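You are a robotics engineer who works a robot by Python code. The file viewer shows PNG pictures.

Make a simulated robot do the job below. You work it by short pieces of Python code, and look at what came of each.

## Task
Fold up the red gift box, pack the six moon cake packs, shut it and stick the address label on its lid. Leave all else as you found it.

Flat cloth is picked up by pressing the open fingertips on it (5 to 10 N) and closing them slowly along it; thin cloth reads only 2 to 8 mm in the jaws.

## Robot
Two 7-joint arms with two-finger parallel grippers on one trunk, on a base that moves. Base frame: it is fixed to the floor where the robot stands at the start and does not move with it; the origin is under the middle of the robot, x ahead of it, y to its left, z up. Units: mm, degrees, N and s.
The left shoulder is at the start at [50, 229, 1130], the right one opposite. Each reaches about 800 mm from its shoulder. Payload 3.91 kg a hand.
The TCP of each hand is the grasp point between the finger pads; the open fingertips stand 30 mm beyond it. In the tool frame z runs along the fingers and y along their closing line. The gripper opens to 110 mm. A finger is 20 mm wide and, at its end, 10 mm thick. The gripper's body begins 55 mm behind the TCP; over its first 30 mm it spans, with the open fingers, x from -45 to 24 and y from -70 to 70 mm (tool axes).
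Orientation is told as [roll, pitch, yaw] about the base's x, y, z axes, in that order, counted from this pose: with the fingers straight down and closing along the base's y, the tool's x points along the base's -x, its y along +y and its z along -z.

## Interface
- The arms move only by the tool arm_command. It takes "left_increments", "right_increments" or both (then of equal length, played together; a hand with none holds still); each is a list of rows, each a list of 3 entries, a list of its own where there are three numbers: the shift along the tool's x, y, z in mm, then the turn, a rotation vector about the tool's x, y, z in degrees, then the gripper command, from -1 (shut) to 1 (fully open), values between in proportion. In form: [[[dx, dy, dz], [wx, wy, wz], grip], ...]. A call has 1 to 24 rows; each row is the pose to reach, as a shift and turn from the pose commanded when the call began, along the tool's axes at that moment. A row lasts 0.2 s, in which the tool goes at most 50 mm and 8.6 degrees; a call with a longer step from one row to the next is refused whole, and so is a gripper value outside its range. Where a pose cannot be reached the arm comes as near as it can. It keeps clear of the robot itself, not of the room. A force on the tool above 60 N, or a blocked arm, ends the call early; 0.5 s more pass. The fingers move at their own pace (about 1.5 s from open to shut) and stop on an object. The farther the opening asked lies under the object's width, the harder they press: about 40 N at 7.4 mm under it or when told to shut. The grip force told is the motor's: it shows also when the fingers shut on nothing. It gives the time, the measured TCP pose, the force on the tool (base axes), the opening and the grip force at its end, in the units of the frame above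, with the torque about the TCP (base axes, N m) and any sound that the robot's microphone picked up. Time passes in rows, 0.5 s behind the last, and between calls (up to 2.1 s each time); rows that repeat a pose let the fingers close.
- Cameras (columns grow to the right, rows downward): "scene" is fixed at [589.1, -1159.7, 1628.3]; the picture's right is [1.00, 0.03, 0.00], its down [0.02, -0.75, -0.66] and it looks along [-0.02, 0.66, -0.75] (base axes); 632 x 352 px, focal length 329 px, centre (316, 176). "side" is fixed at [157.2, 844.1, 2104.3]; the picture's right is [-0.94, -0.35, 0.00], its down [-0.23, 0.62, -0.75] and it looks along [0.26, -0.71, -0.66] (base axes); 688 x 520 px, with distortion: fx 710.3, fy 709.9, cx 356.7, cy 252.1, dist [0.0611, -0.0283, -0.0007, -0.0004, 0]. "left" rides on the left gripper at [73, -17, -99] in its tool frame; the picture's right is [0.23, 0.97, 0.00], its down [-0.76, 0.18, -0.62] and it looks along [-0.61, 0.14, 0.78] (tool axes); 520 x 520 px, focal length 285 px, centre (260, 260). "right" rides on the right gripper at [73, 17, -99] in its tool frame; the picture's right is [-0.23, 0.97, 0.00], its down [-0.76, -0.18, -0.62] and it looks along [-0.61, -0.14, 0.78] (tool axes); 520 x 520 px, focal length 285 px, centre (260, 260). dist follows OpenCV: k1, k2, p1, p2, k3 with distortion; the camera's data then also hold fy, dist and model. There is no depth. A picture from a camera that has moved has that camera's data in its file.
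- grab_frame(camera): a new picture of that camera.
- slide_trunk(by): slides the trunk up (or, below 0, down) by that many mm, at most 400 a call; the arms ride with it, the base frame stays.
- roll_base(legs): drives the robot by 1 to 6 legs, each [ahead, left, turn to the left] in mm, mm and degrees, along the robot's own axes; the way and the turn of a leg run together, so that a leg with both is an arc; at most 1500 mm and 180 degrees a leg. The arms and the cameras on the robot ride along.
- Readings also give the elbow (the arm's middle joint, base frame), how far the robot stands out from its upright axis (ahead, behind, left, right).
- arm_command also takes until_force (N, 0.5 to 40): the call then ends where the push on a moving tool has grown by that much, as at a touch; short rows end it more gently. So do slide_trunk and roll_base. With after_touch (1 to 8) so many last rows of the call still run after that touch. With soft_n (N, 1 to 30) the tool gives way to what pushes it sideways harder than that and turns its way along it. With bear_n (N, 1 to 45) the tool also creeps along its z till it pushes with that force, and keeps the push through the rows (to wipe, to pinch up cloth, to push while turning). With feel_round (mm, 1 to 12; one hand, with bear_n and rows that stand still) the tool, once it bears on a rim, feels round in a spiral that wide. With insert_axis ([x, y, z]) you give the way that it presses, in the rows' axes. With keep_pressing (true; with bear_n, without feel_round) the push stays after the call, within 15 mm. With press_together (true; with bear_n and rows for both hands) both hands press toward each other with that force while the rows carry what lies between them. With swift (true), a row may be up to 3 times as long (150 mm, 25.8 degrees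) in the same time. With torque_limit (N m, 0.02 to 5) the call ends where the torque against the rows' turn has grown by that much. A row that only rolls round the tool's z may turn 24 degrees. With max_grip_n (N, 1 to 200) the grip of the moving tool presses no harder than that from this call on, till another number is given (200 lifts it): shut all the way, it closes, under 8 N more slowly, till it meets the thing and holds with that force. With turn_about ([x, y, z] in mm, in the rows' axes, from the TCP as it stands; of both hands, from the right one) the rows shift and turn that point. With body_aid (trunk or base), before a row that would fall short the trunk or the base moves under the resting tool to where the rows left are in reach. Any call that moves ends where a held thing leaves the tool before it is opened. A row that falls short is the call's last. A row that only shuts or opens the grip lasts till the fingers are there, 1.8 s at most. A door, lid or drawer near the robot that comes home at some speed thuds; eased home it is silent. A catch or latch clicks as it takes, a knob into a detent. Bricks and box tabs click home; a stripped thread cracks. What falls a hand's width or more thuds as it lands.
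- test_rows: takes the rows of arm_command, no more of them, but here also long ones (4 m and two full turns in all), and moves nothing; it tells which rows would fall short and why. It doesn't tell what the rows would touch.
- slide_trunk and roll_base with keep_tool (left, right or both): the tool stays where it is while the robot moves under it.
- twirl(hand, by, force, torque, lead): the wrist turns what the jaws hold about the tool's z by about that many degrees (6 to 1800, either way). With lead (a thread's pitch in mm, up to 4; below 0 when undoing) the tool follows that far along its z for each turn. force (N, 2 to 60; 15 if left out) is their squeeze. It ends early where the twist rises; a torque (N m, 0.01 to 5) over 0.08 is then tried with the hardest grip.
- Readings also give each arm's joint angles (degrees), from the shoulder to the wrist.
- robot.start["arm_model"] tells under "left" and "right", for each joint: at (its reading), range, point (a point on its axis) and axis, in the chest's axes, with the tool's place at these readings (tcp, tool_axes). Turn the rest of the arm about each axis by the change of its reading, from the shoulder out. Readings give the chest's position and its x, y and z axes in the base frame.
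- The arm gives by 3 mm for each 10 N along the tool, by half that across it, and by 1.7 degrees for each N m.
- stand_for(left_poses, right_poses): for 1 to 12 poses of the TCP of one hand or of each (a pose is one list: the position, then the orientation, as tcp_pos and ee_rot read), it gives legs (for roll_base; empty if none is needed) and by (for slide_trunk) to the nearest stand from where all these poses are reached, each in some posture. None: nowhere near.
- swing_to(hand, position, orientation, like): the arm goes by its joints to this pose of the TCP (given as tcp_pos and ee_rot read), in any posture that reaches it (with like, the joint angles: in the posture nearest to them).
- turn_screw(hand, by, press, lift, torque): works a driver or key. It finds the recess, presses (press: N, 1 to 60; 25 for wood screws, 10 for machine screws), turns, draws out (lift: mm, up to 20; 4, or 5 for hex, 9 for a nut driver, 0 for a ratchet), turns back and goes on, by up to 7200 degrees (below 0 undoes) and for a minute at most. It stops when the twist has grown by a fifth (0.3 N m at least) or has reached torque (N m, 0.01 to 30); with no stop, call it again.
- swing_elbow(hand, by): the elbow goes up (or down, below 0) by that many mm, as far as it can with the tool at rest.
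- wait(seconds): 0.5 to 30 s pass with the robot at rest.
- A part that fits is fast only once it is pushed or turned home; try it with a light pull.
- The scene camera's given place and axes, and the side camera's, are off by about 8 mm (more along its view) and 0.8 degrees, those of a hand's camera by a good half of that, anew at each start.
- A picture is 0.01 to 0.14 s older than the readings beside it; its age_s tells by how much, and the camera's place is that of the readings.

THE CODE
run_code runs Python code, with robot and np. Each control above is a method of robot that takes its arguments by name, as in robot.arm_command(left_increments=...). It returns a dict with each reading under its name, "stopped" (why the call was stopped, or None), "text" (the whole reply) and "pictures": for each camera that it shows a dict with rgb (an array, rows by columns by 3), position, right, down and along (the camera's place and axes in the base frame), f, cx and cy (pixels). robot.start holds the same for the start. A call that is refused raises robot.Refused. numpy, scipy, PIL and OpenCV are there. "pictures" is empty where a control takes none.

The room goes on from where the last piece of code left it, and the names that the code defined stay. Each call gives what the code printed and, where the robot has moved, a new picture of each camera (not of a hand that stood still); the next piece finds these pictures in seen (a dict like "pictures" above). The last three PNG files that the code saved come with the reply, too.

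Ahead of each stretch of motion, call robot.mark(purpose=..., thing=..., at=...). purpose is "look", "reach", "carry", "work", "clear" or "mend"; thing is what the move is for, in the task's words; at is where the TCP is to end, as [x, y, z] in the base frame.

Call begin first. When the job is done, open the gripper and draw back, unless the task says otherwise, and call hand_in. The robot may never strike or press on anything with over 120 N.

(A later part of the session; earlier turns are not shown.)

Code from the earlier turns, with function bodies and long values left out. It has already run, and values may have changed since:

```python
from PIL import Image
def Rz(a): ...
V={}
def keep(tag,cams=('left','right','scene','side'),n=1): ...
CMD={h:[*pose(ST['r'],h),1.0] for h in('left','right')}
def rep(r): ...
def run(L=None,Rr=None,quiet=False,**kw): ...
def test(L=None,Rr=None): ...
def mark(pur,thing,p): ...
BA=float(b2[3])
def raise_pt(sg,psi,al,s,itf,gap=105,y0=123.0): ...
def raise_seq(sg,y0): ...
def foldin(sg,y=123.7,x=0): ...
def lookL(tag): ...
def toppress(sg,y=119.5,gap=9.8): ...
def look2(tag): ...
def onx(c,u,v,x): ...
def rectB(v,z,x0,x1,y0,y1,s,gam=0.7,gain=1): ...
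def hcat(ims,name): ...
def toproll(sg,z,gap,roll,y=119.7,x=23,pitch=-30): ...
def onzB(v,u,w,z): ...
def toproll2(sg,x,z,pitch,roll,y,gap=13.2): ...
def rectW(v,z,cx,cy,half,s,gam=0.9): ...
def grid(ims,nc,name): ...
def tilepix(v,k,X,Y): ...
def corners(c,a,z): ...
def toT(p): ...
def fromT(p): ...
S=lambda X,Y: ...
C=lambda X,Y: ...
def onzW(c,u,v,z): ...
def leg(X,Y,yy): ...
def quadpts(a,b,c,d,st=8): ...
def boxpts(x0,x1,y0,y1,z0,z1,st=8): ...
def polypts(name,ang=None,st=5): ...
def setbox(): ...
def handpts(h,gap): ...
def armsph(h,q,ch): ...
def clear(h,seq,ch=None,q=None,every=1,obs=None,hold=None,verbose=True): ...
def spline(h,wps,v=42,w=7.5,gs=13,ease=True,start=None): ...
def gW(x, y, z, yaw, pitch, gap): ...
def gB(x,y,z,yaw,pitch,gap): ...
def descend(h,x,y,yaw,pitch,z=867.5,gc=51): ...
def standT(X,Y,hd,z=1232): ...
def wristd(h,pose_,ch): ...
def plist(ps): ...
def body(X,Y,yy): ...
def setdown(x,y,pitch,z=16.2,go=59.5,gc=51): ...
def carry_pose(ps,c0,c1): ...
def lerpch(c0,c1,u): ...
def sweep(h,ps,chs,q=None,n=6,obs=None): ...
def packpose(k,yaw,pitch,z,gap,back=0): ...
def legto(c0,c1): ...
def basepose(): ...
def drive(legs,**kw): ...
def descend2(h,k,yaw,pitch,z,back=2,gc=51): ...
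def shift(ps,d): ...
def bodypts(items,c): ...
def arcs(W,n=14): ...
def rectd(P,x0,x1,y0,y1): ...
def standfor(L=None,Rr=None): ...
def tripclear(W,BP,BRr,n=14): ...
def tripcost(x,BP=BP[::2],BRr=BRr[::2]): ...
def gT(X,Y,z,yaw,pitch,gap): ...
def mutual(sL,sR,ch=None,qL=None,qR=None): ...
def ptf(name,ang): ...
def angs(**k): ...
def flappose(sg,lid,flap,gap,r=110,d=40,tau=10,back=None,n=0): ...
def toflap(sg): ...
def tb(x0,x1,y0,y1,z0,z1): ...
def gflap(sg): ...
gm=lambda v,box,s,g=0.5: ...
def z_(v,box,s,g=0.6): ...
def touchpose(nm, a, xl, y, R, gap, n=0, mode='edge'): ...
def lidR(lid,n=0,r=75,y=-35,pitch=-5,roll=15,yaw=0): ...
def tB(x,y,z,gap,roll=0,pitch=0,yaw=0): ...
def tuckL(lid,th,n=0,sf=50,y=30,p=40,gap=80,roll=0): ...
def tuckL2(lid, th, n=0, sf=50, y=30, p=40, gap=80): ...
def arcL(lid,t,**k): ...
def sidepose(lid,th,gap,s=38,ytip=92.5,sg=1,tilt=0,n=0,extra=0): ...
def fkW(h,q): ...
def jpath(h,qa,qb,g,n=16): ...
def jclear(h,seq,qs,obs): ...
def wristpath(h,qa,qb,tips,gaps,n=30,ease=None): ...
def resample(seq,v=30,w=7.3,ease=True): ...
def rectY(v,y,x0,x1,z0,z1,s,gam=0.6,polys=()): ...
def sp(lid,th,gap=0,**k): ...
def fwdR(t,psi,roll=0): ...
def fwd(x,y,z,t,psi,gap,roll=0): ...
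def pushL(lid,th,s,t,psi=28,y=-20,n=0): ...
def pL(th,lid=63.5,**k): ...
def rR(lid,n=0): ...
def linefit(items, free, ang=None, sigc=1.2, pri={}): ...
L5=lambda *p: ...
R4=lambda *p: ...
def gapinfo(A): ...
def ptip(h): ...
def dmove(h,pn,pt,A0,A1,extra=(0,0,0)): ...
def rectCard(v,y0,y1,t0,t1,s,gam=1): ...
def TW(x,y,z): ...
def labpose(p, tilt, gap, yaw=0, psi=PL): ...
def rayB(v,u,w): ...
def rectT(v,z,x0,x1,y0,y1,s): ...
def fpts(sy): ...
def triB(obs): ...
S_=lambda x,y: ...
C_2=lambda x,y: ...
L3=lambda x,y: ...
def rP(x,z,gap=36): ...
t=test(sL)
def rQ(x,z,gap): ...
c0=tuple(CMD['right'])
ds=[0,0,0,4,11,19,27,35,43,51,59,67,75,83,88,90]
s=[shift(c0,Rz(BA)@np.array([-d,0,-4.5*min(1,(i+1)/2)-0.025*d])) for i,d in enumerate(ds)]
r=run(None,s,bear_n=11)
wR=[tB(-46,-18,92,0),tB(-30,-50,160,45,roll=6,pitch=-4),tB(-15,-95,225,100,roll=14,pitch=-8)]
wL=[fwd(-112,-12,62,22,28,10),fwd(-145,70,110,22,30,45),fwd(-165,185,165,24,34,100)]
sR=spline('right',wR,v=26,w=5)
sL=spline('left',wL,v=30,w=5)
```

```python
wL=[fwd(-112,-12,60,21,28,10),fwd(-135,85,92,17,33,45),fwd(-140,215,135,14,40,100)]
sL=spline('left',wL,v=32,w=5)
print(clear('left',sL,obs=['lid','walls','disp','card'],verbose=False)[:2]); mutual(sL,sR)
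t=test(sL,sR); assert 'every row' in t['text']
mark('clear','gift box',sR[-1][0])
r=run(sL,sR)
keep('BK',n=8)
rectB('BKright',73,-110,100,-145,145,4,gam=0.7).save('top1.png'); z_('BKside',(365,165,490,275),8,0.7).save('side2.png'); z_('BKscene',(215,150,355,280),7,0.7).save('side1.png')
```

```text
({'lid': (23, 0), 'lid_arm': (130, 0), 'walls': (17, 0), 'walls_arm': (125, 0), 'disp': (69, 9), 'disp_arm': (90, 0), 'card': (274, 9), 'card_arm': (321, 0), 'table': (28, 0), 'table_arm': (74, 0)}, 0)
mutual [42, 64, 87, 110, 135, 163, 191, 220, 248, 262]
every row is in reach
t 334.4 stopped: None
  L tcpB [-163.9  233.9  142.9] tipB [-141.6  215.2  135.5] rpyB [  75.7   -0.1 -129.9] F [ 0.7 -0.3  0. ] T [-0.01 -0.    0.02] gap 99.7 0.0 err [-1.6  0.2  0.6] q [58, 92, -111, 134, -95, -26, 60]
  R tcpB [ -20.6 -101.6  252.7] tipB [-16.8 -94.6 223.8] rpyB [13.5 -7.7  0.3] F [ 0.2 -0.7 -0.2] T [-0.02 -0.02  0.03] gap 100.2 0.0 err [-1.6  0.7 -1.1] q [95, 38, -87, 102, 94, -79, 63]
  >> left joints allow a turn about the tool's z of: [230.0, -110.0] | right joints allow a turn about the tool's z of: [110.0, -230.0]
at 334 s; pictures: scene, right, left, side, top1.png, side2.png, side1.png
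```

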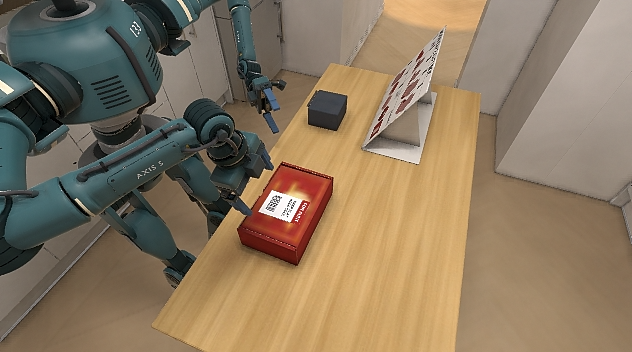

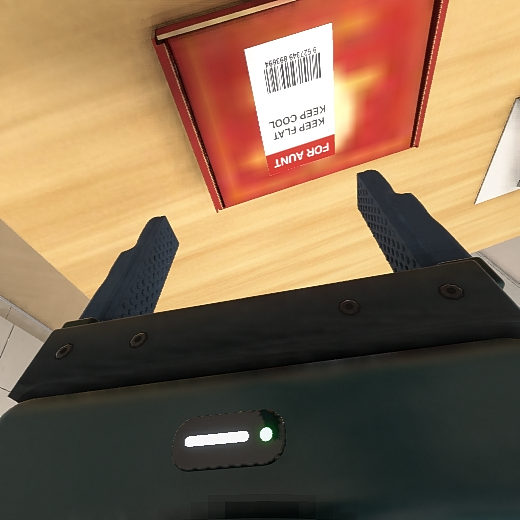

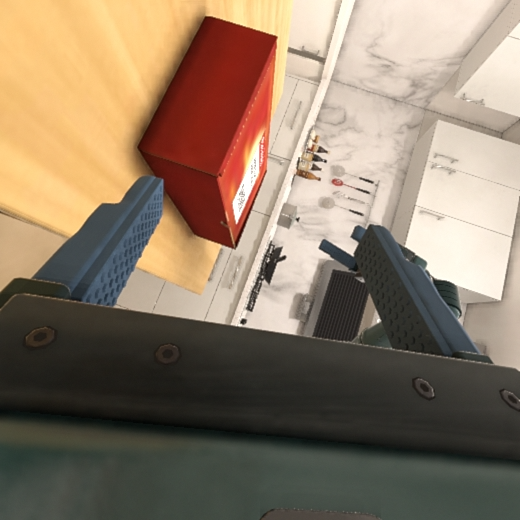

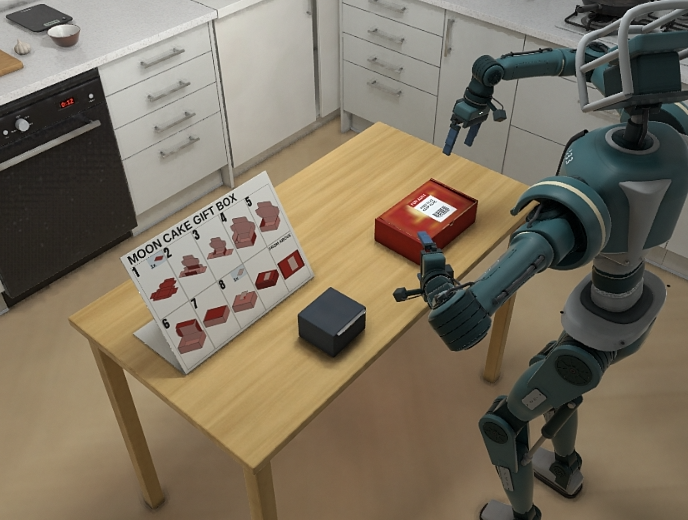

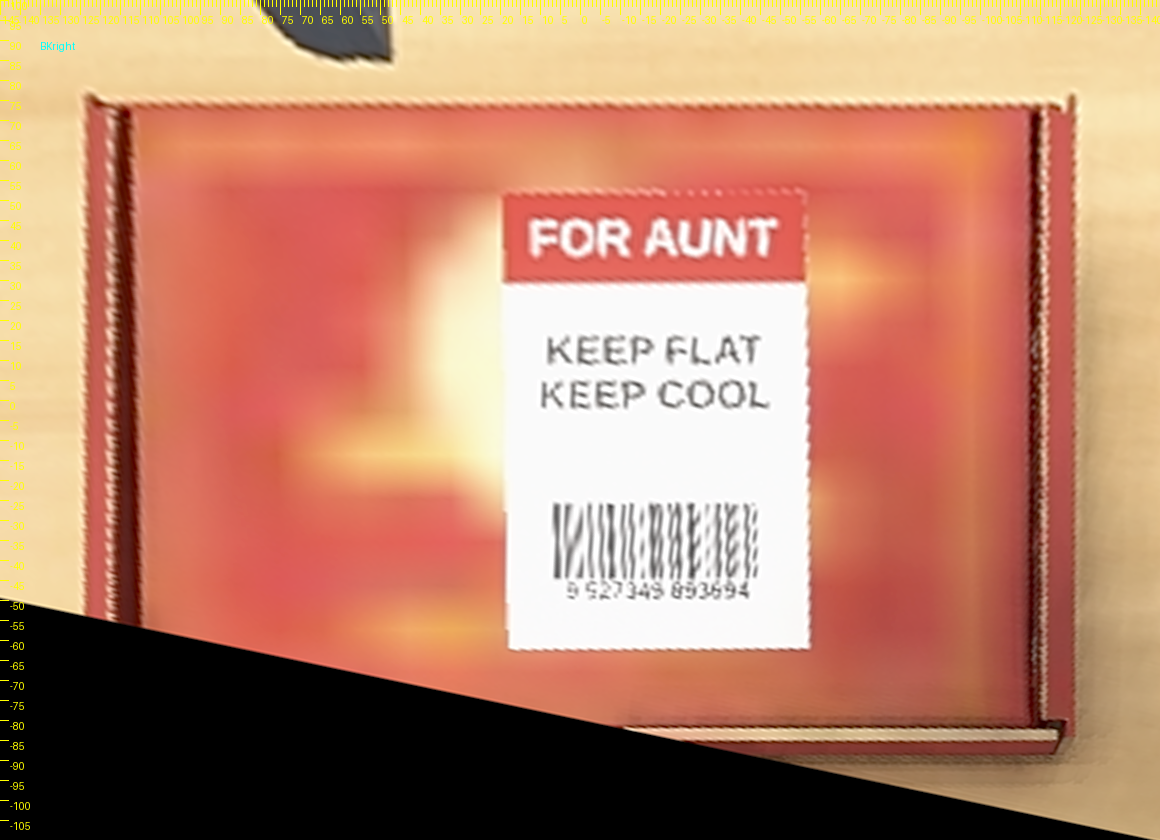

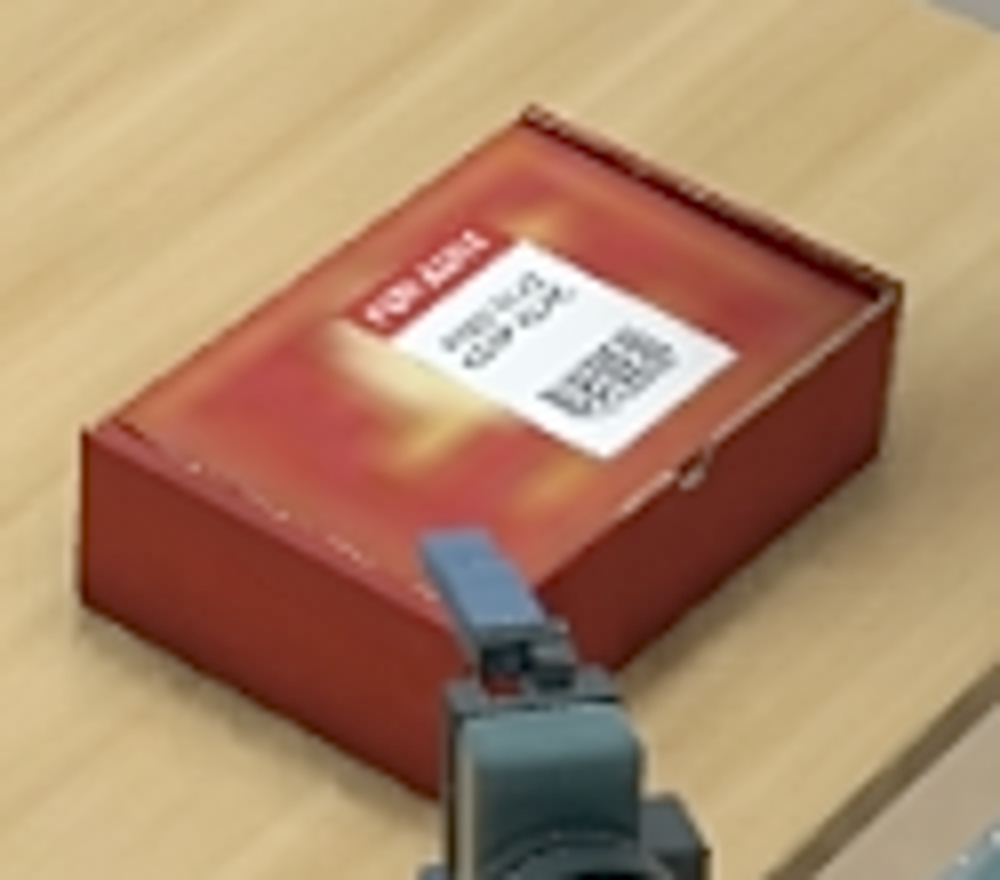

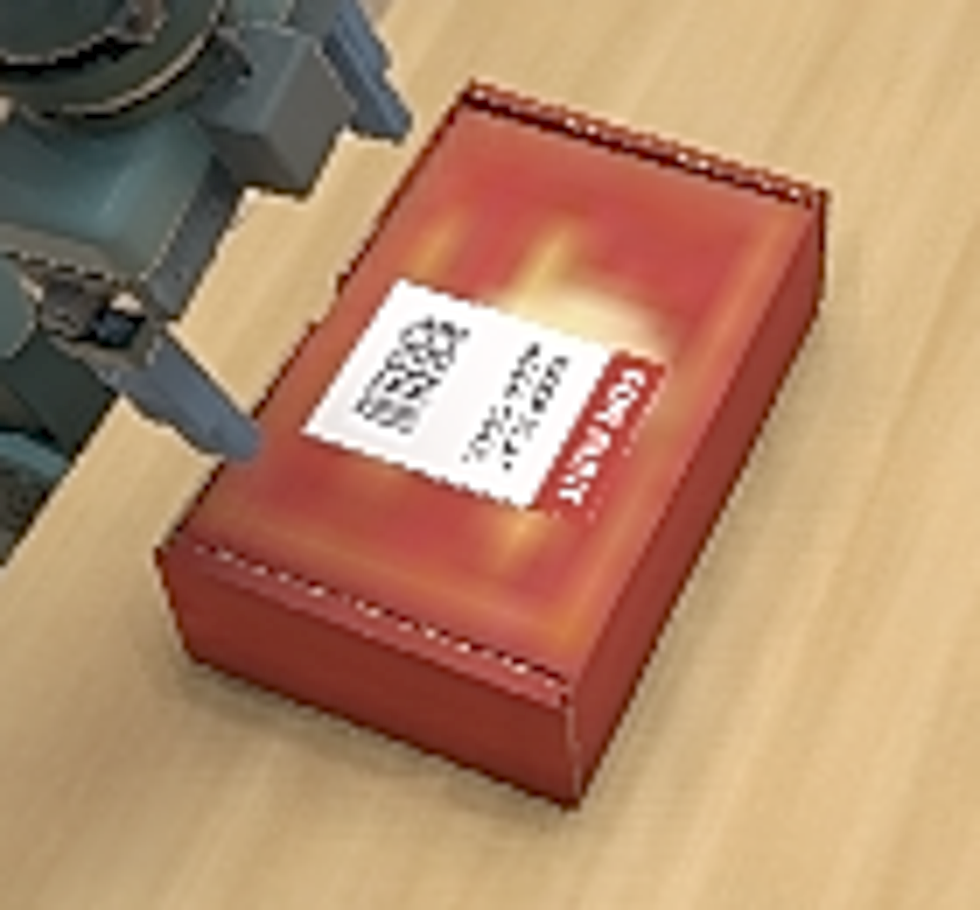

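```python
r=robot.wait(seconds=5); rep(r)
keep('BL',n=6)
print('change in right/left picture',[float(np.abs(V['BL'+c]['rgb'].astype(float)-V['BK'+c]['rgb'])[:260].mean().round(2)) for c in('right','left')])
a=z_('BKleft',(120,0,300,260),4,0.6); b=z_('BLleft',(120,0,300,260),4,0.6)
W=Image.new('RGB',(a.width*2+6,a.height)); W.paste(a,(0,0)); W.paste(b,(a.width+6,0)); W.save('top1.png')
a=z_('sside',(50,110,400,480),2,0.8); b=z_('BLside',(50,110,400,480),2,0.8)
W=Image.new('RGB',(a.width*2+6,a.height)); W.paste(a,(0,0)); W.paste(b,(a.width+6,0)); W.save('side1.png')
```

```text
t 339.4 stopped: None
  L tcpB [-163.7  233.7  143.2] tipB [-141.4  215.1  135.8] rpyB [  75.7   -0.1 -129.9] F [-0.2 -0.7 -1.3] T [ 0.02 -0.02  0.  ] gap 99.7 0.0 err [-1.4  0.   0.9] q [58, 92, -111, 134, -94, -26, 59]
  R tcpB [ -20.5 -101.4  252.3] tipB [-16.6 -94.5 223.4] rpyB [13.4 -7.7  0.3] F [ 0.7 -0.3 -0.1] T [0.02 0.01 0.  ] gap 100.2 0.1 err [-1.4  0.8 -1.5] q [95, 38, -87, 102, 94, -79, 63]
change in right/left picture [7.85, 1.76]
at 339 s; pictures: scene, side, top1.png, side1.png
```

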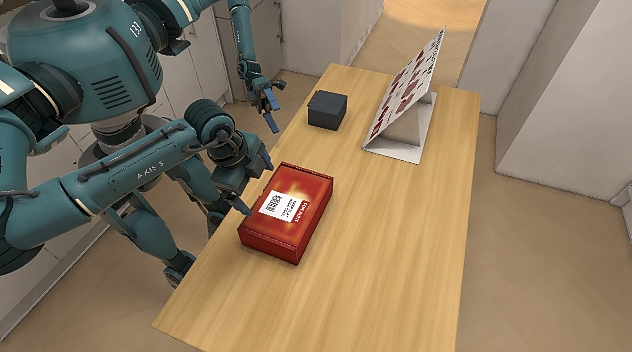

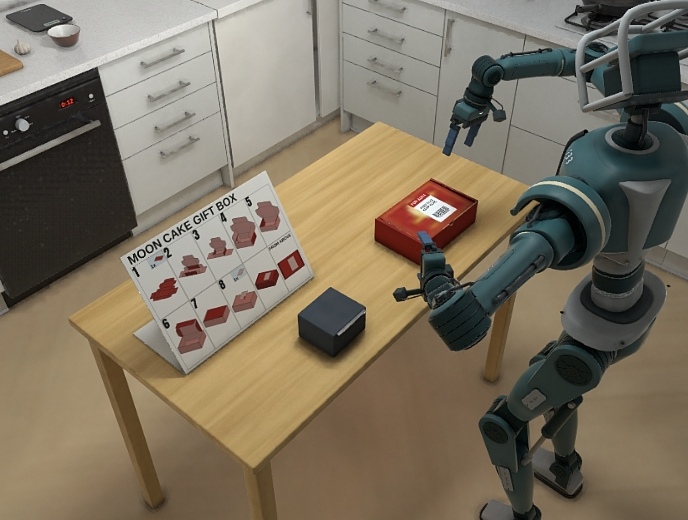

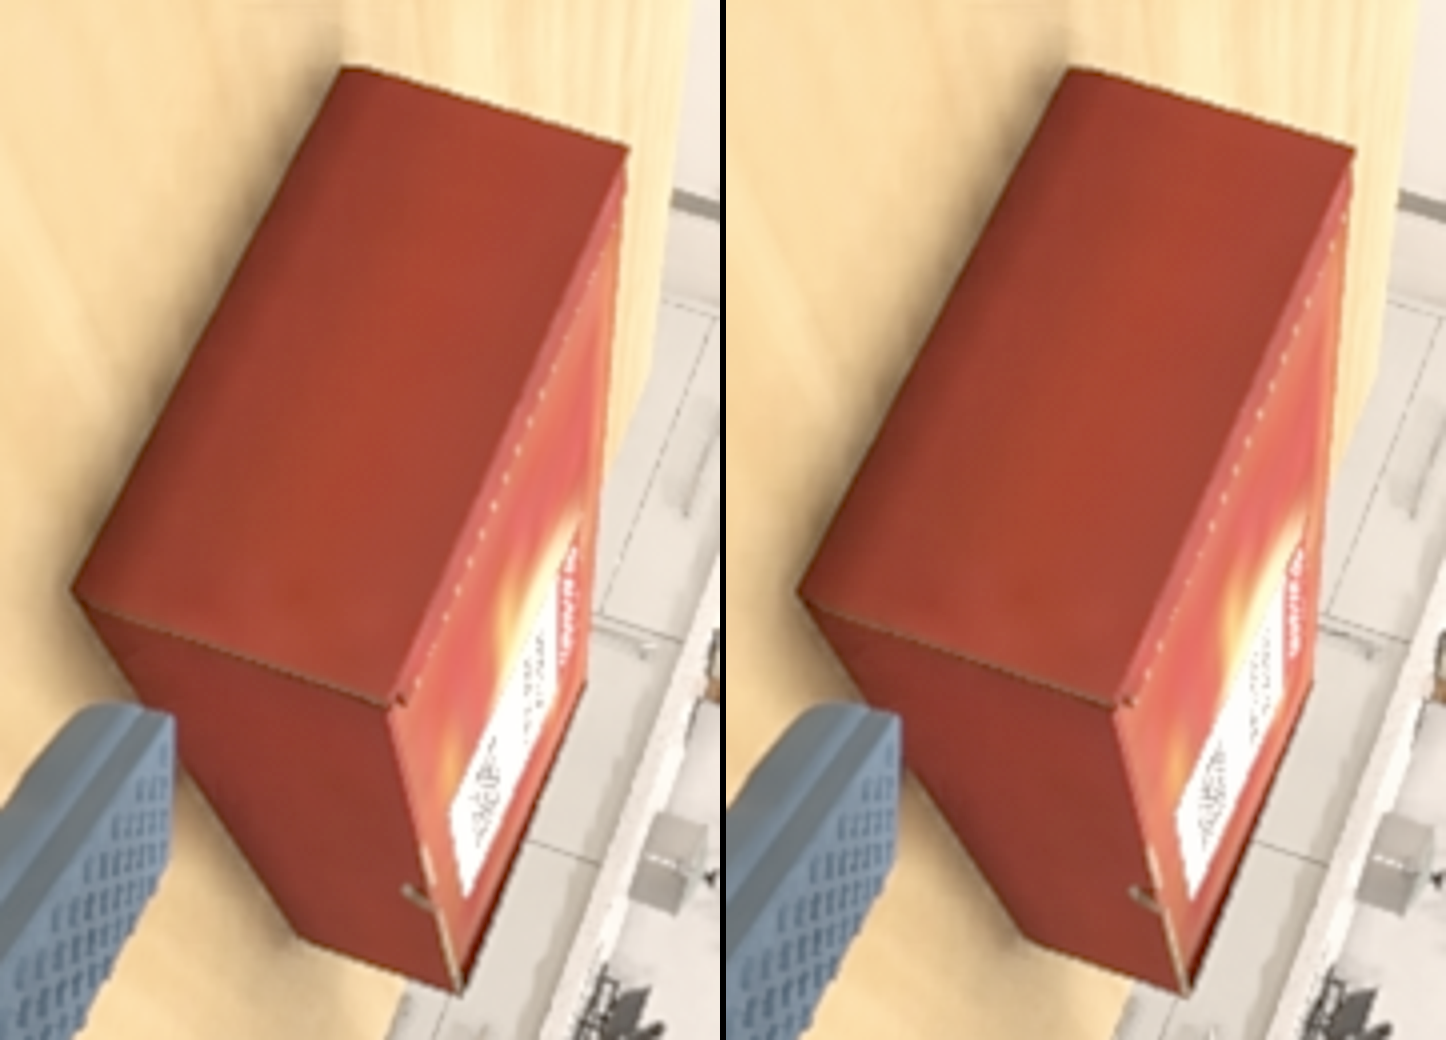

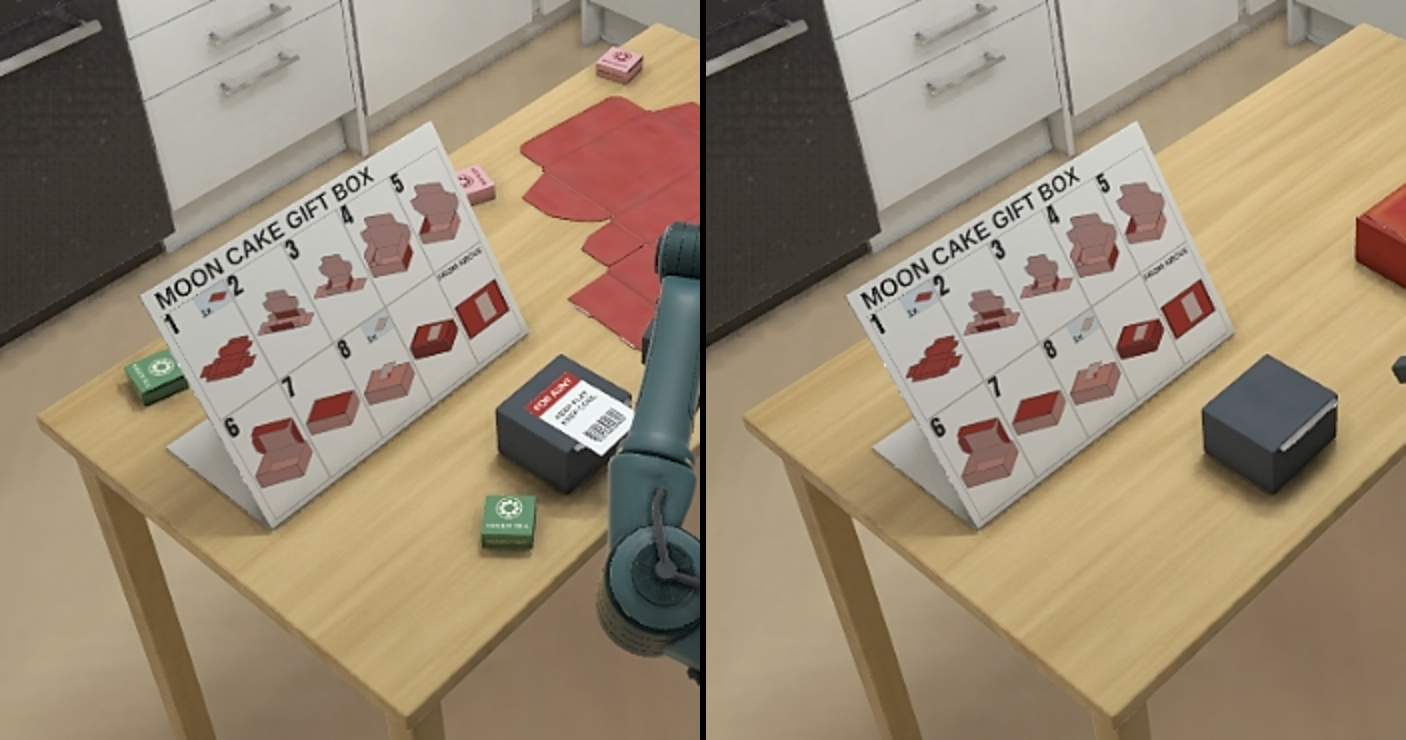

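Request:
hand_in()

```text
Handed in.
```

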